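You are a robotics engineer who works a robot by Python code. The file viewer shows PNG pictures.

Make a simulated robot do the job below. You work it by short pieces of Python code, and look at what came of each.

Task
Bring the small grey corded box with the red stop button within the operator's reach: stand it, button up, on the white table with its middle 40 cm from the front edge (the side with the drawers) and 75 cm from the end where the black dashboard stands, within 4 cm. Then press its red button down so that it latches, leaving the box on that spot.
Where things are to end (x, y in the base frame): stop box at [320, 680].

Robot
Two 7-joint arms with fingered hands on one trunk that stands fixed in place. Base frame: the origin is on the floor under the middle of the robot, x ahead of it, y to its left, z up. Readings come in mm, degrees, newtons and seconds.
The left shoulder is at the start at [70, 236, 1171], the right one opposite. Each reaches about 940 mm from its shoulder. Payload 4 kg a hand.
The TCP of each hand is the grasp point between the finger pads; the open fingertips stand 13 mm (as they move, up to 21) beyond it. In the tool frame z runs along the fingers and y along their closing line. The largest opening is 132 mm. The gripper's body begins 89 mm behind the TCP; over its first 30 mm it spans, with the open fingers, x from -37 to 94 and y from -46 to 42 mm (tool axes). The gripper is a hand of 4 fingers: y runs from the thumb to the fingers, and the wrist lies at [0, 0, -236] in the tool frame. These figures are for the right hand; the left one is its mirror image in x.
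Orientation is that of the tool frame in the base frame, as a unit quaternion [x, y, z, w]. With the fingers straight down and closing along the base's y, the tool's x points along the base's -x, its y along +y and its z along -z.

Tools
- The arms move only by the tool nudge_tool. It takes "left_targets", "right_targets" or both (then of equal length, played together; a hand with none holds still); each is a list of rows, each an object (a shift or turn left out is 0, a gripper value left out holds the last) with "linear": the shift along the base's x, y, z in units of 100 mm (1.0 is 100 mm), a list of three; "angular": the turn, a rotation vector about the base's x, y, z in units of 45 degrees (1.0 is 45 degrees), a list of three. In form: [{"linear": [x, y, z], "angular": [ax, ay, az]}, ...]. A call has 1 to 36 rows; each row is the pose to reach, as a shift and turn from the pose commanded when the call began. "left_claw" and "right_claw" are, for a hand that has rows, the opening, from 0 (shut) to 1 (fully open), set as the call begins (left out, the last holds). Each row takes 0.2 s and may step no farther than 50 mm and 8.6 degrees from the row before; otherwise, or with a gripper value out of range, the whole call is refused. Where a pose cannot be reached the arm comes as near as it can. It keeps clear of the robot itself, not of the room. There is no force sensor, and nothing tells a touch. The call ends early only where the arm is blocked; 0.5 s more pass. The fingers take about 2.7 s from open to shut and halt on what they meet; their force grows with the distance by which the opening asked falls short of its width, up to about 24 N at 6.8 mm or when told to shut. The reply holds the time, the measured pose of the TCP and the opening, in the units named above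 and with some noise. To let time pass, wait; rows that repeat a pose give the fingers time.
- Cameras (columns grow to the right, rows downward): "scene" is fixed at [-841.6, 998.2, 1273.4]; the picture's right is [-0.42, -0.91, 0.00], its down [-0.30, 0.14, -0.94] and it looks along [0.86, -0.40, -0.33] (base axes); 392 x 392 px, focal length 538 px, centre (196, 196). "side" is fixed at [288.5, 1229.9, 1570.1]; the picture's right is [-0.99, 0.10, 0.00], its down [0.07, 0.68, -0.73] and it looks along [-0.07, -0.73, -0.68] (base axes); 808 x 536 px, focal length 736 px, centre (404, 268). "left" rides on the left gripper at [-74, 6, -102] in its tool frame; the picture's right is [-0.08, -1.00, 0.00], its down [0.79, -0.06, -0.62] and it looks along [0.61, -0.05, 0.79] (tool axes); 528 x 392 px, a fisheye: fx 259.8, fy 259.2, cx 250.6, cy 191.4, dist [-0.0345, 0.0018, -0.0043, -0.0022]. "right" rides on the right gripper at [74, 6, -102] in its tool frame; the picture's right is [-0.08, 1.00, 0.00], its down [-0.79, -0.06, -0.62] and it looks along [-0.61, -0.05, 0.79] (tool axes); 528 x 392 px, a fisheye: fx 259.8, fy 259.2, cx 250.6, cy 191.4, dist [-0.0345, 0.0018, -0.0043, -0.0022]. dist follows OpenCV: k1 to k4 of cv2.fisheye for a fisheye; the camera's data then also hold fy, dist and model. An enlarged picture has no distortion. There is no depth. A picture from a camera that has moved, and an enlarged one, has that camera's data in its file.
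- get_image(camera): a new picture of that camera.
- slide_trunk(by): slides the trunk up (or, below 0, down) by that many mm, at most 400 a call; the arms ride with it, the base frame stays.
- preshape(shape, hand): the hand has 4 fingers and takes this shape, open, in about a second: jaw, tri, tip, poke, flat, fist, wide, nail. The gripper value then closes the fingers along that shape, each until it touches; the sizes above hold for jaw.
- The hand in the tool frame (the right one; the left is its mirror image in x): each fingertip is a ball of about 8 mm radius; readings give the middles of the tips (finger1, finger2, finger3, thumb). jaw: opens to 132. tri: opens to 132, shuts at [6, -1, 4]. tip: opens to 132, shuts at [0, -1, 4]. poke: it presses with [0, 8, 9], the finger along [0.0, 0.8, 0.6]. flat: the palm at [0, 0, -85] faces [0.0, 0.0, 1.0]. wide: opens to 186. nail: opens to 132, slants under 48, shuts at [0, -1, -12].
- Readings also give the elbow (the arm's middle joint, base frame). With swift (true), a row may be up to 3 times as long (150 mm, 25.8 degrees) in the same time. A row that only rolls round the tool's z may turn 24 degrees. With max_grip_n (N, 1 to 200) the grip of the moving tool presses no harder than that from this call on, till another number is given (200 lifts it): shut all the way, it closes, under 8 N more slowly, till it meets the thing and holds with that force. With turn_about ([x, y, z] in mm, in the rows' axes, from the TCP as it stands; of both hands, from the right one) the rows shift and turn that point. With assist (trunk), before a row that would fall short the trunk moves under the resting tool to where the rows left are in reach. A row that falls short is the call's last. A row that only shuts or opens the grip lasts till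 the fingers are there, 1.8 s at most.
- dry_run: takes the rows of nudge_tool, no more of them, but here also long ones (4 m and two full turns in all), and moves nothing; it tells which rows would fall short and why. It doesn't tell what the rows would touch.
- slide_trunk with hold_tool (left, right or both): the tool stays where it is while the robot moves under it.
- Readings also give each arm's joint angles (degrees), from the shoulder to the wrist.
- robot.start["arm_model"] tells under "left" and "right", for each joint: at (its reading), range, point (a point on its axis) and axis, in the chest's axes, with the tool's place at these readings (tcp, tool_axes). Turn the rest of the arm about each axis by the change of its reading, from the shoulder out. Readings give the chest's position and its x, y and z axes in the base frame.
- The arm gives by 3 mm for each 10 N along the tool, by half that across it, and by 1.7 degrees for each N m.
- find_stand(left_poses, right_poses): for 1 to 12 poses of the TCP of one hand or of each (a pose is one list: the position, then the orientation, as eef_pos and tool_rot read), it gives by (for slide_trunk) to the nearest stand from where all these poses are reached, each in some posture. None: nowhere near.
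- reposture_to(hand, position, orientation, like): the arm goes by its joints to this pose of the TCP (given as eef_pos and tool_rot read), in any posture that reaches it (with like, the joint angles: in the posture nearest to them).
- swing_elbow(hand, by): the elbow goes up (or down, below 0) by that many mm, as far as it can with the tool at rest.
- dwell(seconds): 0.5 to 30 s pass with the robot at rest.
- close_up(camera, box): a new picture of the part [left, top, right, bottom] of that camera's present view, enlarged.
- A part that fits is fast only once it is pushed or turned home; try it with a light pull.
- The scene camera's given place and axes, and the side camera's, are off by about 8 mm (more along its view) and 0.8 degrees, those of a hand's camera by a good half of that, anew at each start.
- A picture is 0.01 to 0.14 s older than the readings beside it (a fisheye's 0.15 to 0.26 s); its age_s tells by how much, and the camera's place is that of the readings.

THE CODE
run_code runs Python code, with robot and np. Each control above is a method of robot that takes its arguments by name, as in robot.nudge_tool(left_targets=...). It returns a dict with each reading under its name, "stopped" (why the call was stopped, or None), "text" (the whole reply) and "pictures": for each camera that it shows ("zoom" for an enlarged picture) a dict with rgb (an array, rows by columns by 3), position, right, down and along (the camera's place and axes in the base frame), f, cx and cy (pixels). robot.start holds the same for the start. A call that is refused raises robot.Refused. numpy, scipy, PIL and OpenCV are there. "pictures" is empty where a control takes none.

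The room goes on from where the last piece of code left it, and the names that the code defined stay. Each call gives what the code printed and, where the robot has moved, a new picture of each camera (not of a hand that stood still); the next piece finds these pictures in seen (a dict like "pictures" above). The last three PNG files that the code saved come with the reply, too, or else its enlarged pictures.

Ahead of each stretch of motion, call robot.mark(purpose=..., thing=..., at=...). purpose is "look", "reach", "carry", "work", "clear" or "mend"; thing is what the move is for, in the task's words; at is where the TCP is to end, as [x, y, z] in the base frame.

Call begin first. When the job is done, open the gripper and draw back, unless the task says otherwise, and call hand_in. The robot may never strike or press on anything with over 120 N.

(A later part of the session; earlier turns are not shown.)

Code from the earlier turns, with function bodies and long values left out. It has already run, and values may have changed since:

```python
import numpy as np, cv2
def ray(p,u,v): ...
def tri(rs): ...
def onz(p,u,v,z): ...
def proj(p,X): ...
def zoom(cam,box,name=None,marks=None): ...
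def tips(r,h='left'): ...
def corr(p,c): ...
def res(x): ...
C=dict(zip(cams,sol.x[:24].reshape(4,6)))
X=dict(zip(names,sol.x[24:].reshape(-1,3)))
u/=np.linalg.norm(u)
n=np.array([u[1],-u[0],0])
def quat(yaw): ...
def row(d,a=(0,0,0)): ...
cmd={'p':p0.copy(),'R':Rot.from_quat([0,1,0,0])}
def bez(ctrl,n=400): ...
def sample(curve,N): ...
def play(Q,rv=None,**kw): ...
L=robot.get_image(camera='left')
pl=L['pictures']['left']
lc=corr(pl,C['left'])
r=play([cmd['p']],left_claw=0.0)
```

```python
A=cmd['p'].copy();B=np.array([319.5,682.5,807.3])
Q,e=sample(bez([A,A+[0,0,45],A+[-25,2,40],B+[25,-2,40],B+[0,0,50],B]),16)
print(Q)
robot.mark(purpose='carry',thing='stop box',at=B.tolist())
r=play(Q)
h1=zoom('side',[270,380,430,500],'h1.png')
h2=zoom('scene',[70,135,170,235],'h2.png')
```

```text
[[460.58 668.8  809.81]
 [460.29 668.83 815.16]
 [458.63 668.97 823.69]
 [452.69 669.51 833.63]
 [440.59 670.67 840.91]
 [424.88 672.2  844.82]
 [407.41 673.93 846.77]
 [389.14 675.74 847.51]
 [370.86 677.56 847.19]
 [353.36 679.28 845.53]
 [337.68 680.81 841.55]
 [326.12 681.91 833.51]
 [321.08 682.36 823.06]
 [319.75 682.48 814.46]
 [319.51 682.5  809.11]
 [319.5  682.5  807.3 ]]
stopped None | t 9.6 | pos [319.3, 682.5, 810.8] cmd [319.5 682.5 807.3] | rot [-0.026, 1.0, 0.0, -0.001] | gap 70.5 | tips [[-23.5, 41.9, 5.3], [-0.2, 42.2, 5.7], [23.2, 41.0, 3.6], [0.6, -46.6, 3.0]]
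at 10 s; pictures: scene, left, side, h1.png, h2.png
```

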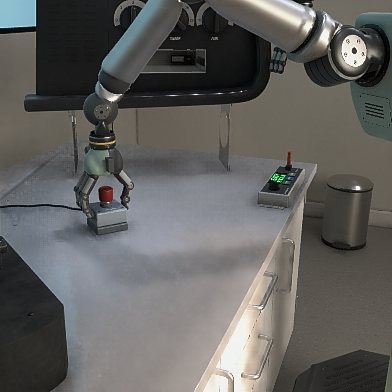

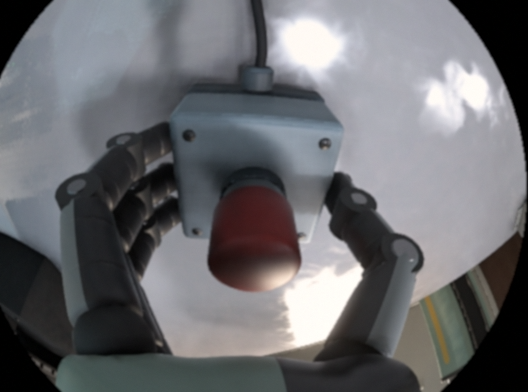

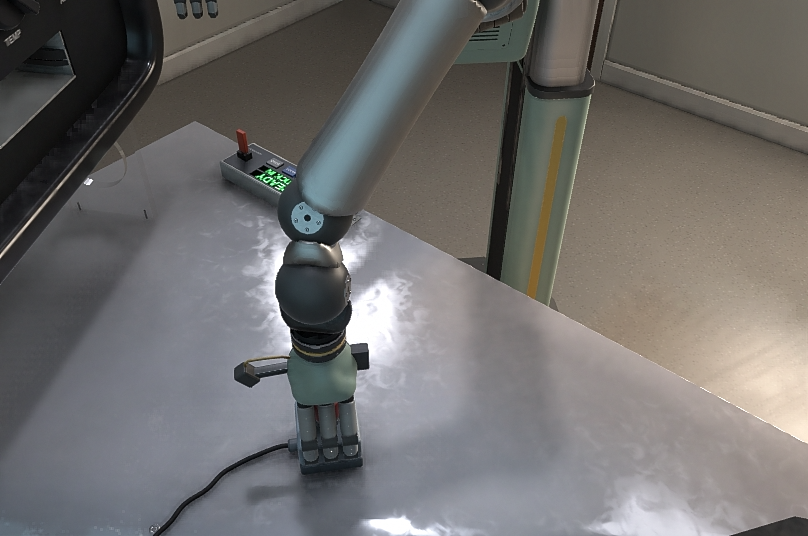

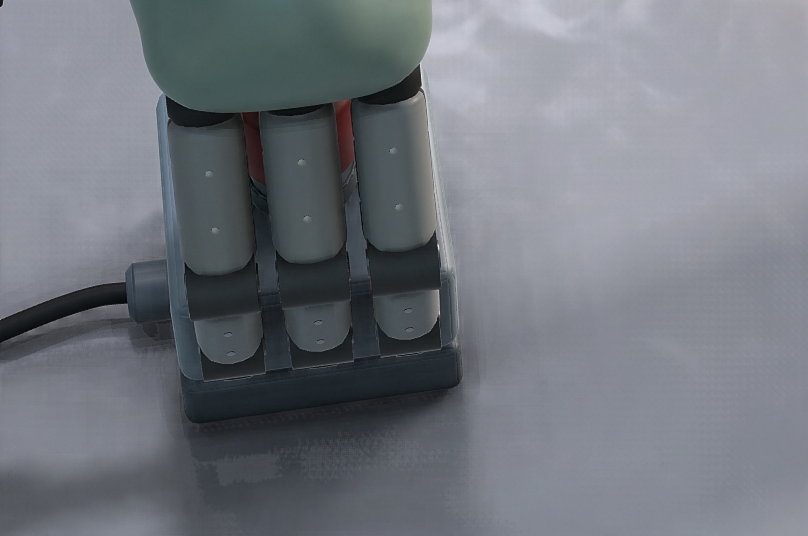

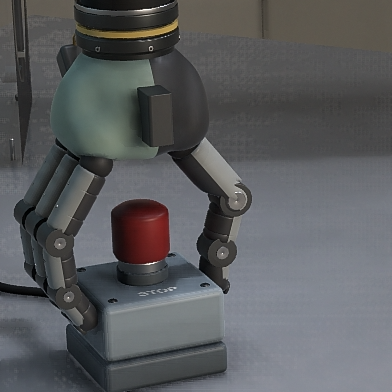

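```python
H=np.array([320.5,672.5,903])
robot.mark(purpose='clear',thing='stop box',at=H.tolist())
r=play([cmd['p']],left_claw=0.76)
A=cmd['p'].copy()
Q,e=sample(bez([A,A+[0,0,50],A+[0,0,80],H]),7)
r=play(Q)
robot.mark(purpose='reach',thing='red stop button',at=H.tolist())
r=robot.preshape(shape='poke',hand='left');print(r['text']);print(tips(r))
h2=zoom('scene',[65,130,165,240],'h2.png')
h1=zoom('side',[260,320,420,490],'h1.png')
```

```text
stopped None | t 11.4 | pos [318.4, 680.9, 808.6] cmd [319.5 682.5 807.3] | rot [-0.027, 1.0, -0.001, -0.001] | gap 98.5 | tips [[-22.9, 57.7, 5.2], [0.1, 57.4, 4.9], [22.9, 58.6, 6.4], [0.5, -60.0, 2.7]]
stopped None | t 13.3 | pos [318.4, 672.0, 904.5] cmd [320.5 672.5 903. ] | rot [-0.027, 1.0, -0.001, -0.001] | gap 98.5 | tips [[-22.9, 57.7, 5.2], [0.1, 57.4, 4.9], [22.9, 58.6, 6.4], [0.5, -60.0, 2.7]]
clock: 14.9
left_eef_pos: [319.7, 671.5, 905.0]
left_tool_rot: [-0.027, 1.0, -0.001, -0.001]
left_finger_gap: 0.0
left_shape: poke
left_fingertips: [[-23.1, 10.7, -32.4], [-0.9, 10.9, -29.0], [23.3, 8.7, -31.4], [0.2, 2.8, 3.7]]
left_joint angles: [-8.5, 133.1, -43.4, 99.1, -31.2, 34.8, -162.7]
left_elbow: [125.8, 503.1, 1386.7]
right_eef_pos: [483.9, 40.3, 1099.9]
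right_tool_rot: [-0.001, 1.0, 0.0, -0.001]
right_finger_gap: 132.2
right_shape: jaw
right_fingertips: [[22.3, 74.3, 5.4], [-0.2, 74.2, 6.0], [-23.1, 73.5, 5.4], [-0.2, -74.9, 3.2]]
right_joint angles: [131.5, 2.3, -103.1, 84.6, -83.7, 42.2, 79.7]
right_elbow: [335.3, -217.3, 1399.5]
trunk travel left (down, up): [-650.0, 290.0]
chest position: [2.9, 3.0, 1170.6]
chest axes: [[1.0, 0.0, -0.0027], [0.0, 1.0, -0.0023], [0.0027, 0.0023, 1.0]]
[[342.25 683.5  937.33]
 [320.07 682.49 933.98]
 [296.03 678.99 936.43]
 [319.34 674.28 901.29]]
at 15 s; pictures: scene, left, side, h2.png, h1.png
```

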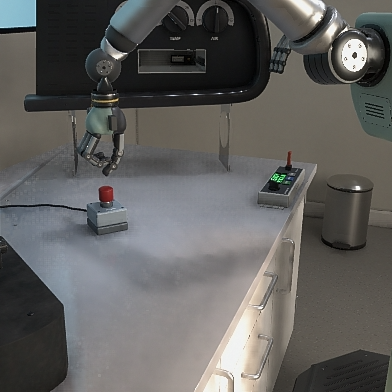

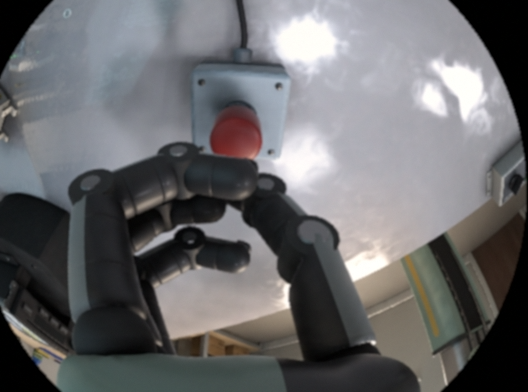

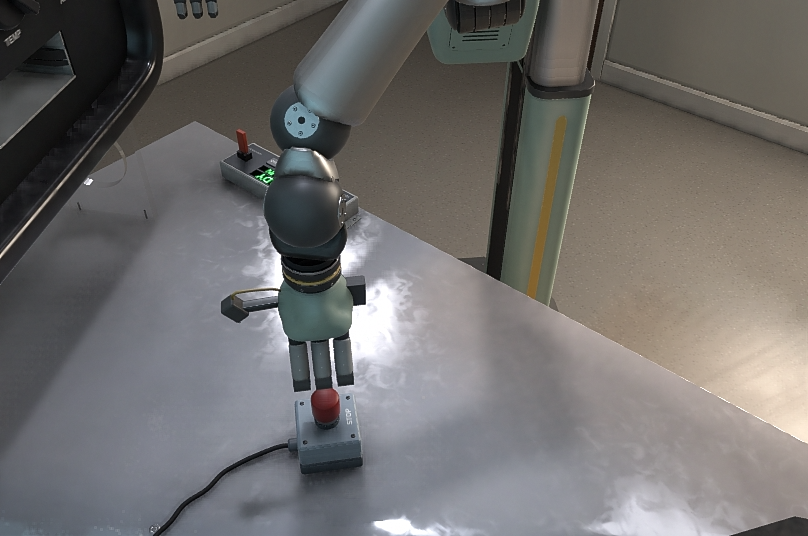

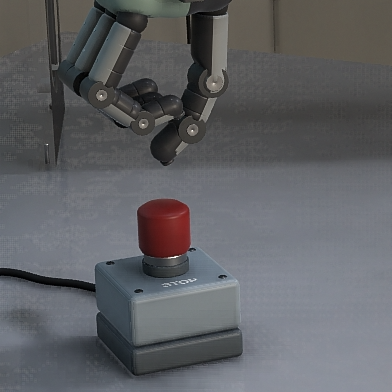

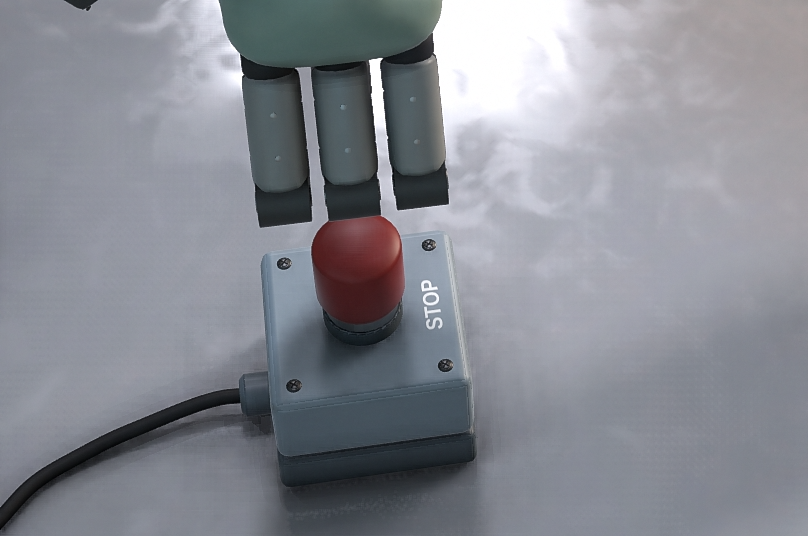

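```python
k2=zoom('scene',[75,178,140,243],'k2.png')
k3=zoom('left',[180,50,300,170],'k3.png')
sc1=corr(h1,C['side']);sc2=corr(h2,C['scene']);lc=corr(seen['left'],C['left'])
obs2={'++':[(294,386),(109,263),(201,82)],'+-':[(284,263),(191,249),(279,86)],'--':[(429,245),(223,279),(271,152)],'-+':[(446,365),(137,293),None]}
Y={}
for k,v in obs2.items():
    rs=[ray(c,*uv) for c,uv in zip((sc1,sc2,lc),v) if uv]
    Y[k],er=tri(rs);print(k,Y[k],er)
bc=np.mean(list(Y.values()),0);print('centre',bc)
print(tri([ray(sc2,163,205),ray(sc1,357,243),ray(lc,236,138)]))
print('thumb px',proj(sc2,tips(r)[3]))
def redmask(im):
    im=im.astype(int);return (im[...,0]>im[...,1]*1.5+5)&(im[...,0]>im[...,2]*1.5+5)
m=redmask(k2['rgb']);ys,xs=np.nonzero(m);print('red rows',ys.min(),ys.max(),'cols',xs.min(),xs.max(),'px/mm',k2['f']/((bc-k2['position'])@k2['along']))
```

```text
++ [346.49 709.76 818.74] [0.3, 0.5, 0.4]
+- [350.15 651.89 819.23] [0.2, 0.4, 0.5]
-- [292.13 647.82 817.58] [0.7, 0.7, 0.5]
-+ [288.79 706.33 817.96] [1.1, 1.1]
centre [319.39 678.95 818.38]
(array([321.24, 678.45, 862.59]), [0.8, 1.9, 1.8])
thumb px [167.61 150.09]
red rows 47 146 cols 143 231 px/mm 2.5554825868507494
at 15 s; pictures: k2.png, k3.png
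```

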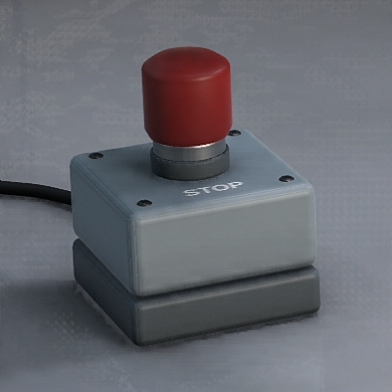

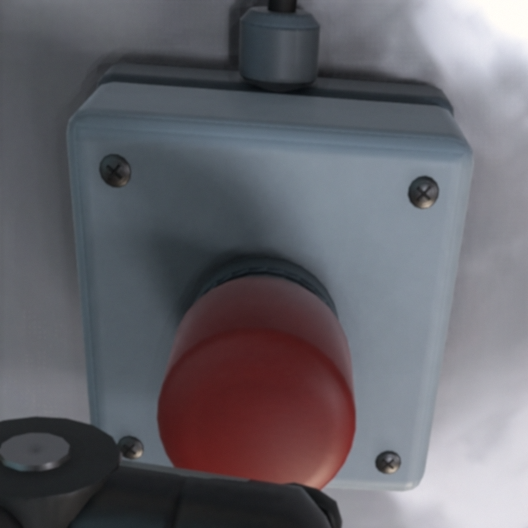

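```python
A=cmd['p'].copy()
dz=[-4,-13,-22,-28,-32,-36,-39.5,-42,-42]
dy=[1,3,4.3,4.5,4.5,4.5,4.5,4.5,4.5]
Q=np.array([A+[0.3,y,z] for y,z in zip(dy,dz)])
robot.mark(purpose='work',thing='red stop button',at=Q[-1].tolist())
r=play(Q);print(tips(r))
k4=zoom('scene',[75,178,140,243],'k4.png')
m=redmask(k4['rgb']);ys,xs=np.nonzero(m);print('red rows',ys.min(),ys.max(),'cols',xs.min(),xs.max())
```

```text
stopped None | t 17.2 | pos [318.7, 675.4, 868.3] cmd [320.8 677.  861. ] | rot [-0.027, 1.0, 0.0, 0.0] | gap 0.0 | tips [[-22.6, 11.2, -33.4], [-0.5, 11.2, -33.4], [22.9, 10.6, -33.2], [-0.1, 4.0, 2.2]]
[[340.66 687.8  901.7 ]
 [318.59 686.61 901.7 ]
 [295.26 684.75 901.5 ]
 [318.58 679.4  866.1 ]]
red rows 64 161 cols 143 230
at 17 s; pictures: scene, left, side, k4.png
```

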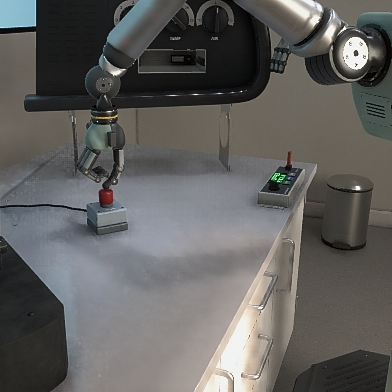

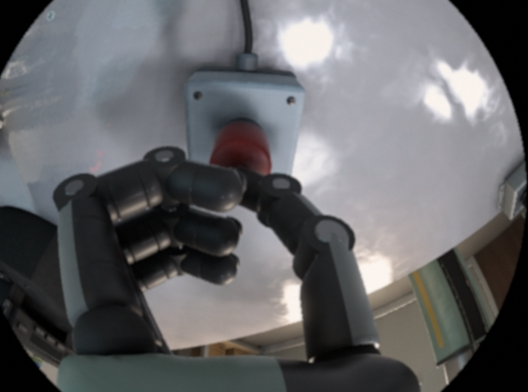

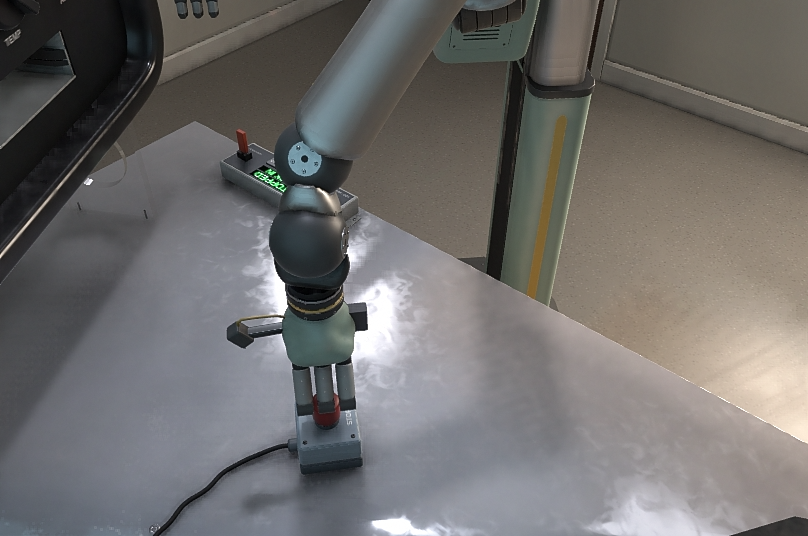

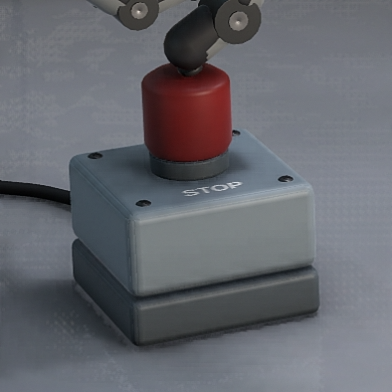

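```python
A=cmd['p'].copy();E=np.array([320,620,1000.])
Q,e=sample(bez([A,A+[0,0,60],A+[0,0,105],E]),8)
robot.mark(purpose='clear',thing='red stop button',at=E.tolist())
r=play(Q)
k5=zoom('scene',[75,178,140,243],'k5.png')
m=redmask(k5['rgb']);ys,xs=np.nonzero(m);print('red rows',ys.min(),ys.max(),'cols',xs.min(),xs.max())
k6=zoom('side',[270,370,400,490],'k6.png')
k7=zoom('scene',[245,140,325,220],'k7.png')
```

```text
stopped None | t 19.4 | pos [316.7, 620.3, 1000.3] cmd [ 320.  620. 1000.] | rot [-0.027, 1.0, -0.001, -0.001] | gap 0.0 | tips [[-22.6, 11.2, -33.4], [-0.5, 11.2, -33.4], [22.9, 10.6, -33.2], [-0.3, -1.1, 4.3]]
red rows 62 161 cols 143 230
at 19 s; pictures: scene, left, side, k5.png, k6.png, k7.png
```

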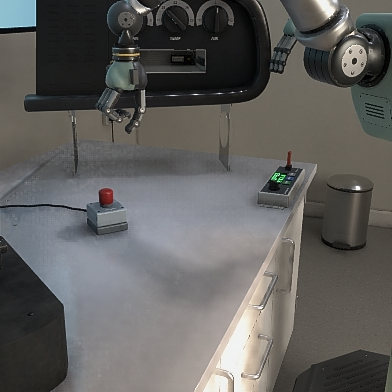

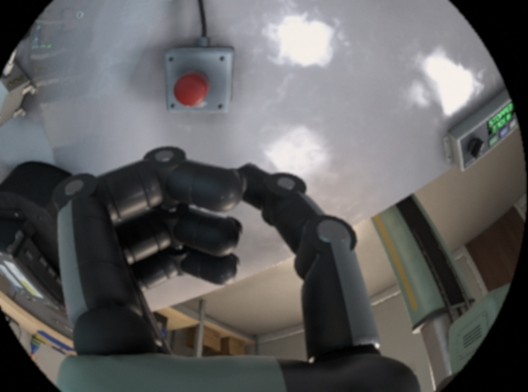

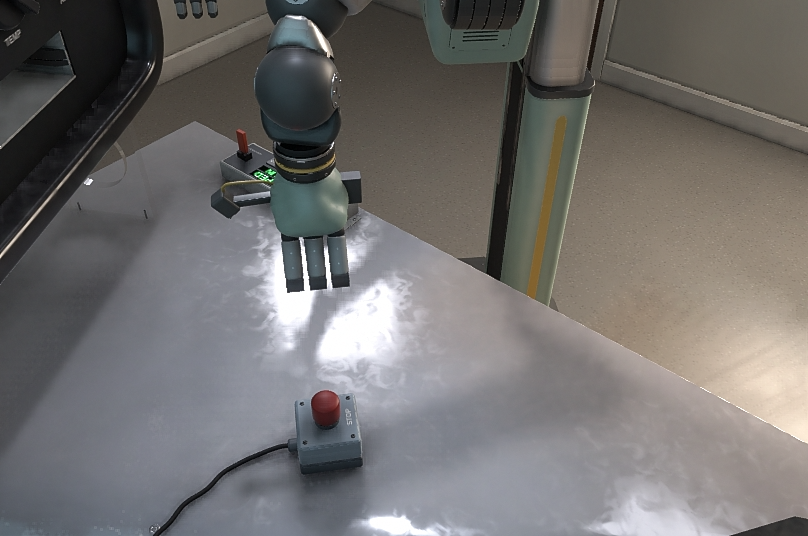

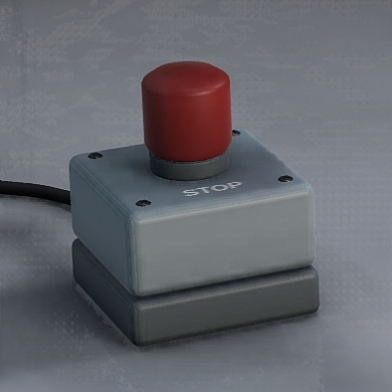

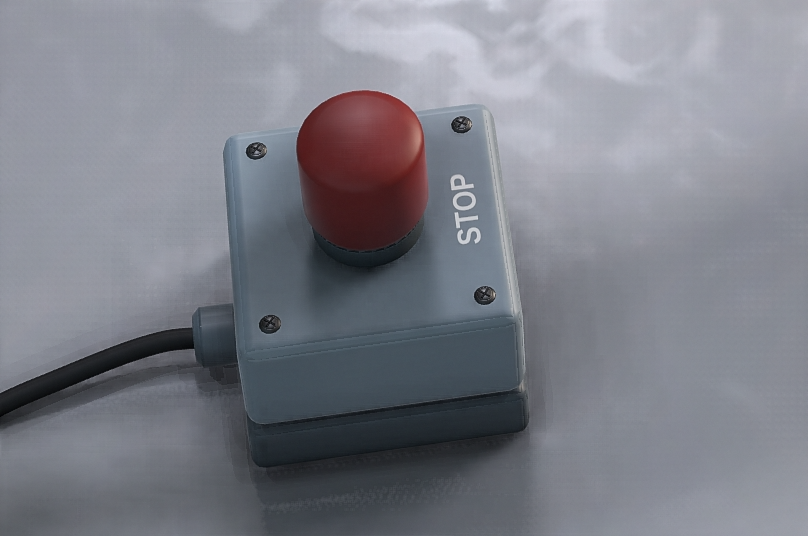

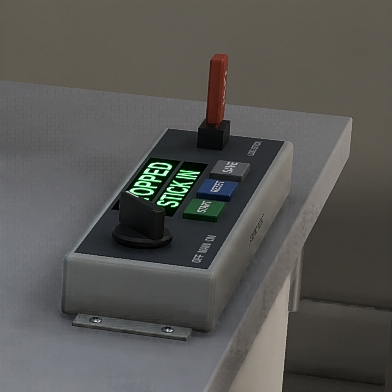

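```python
r=robot.preshape(shape='jaw',hand='left');print(r['left_finger_gap'],r['left_eef_pos'])
k8=zoom('scene',[75,178,140,243],'k8.png')
m=redmask(k8['rgb']);ys,xs=np.nonzero(m);print('red rows',ys.min(),ys.max(),'cols',xs.min(),xs.max())
s6=corr(k6,C['side'])
c=np.mean([onz(s6,*uv,818.7) for uv in [(256,150),(461,124),(485,295),(270,324)]],0)
print(c,'from end',(c-X['corner'])@u,'from front',(c-X['corner'])@n)
```

```text
131.8 [316.6, 620.5, 1000.1]
red rows 62 161 cols 143 230
[319.79 678.82 818.7 ] from end 751.1183445046418 from front 394.69972455301524
at 20 s; pictures: scene, left, side, k8.png
```

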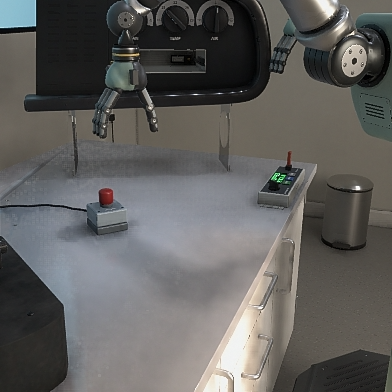

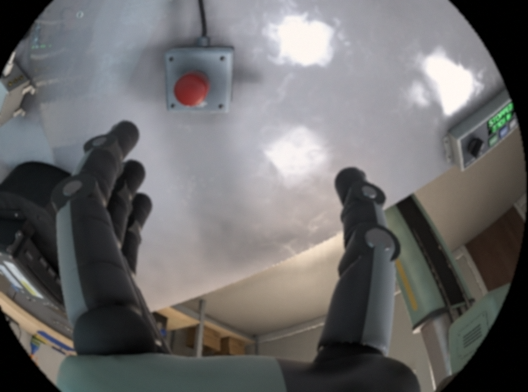

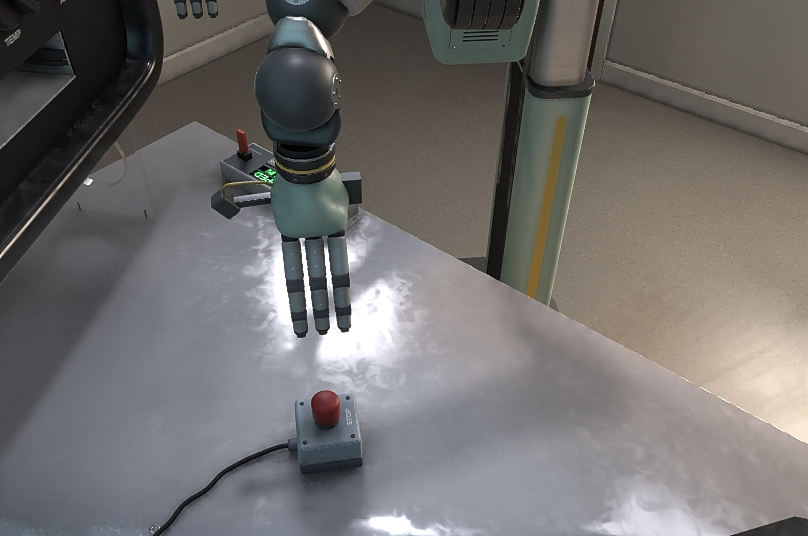

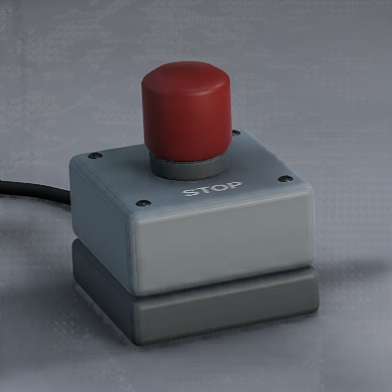

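Request:
hand_in()

```text
Handed in.
```

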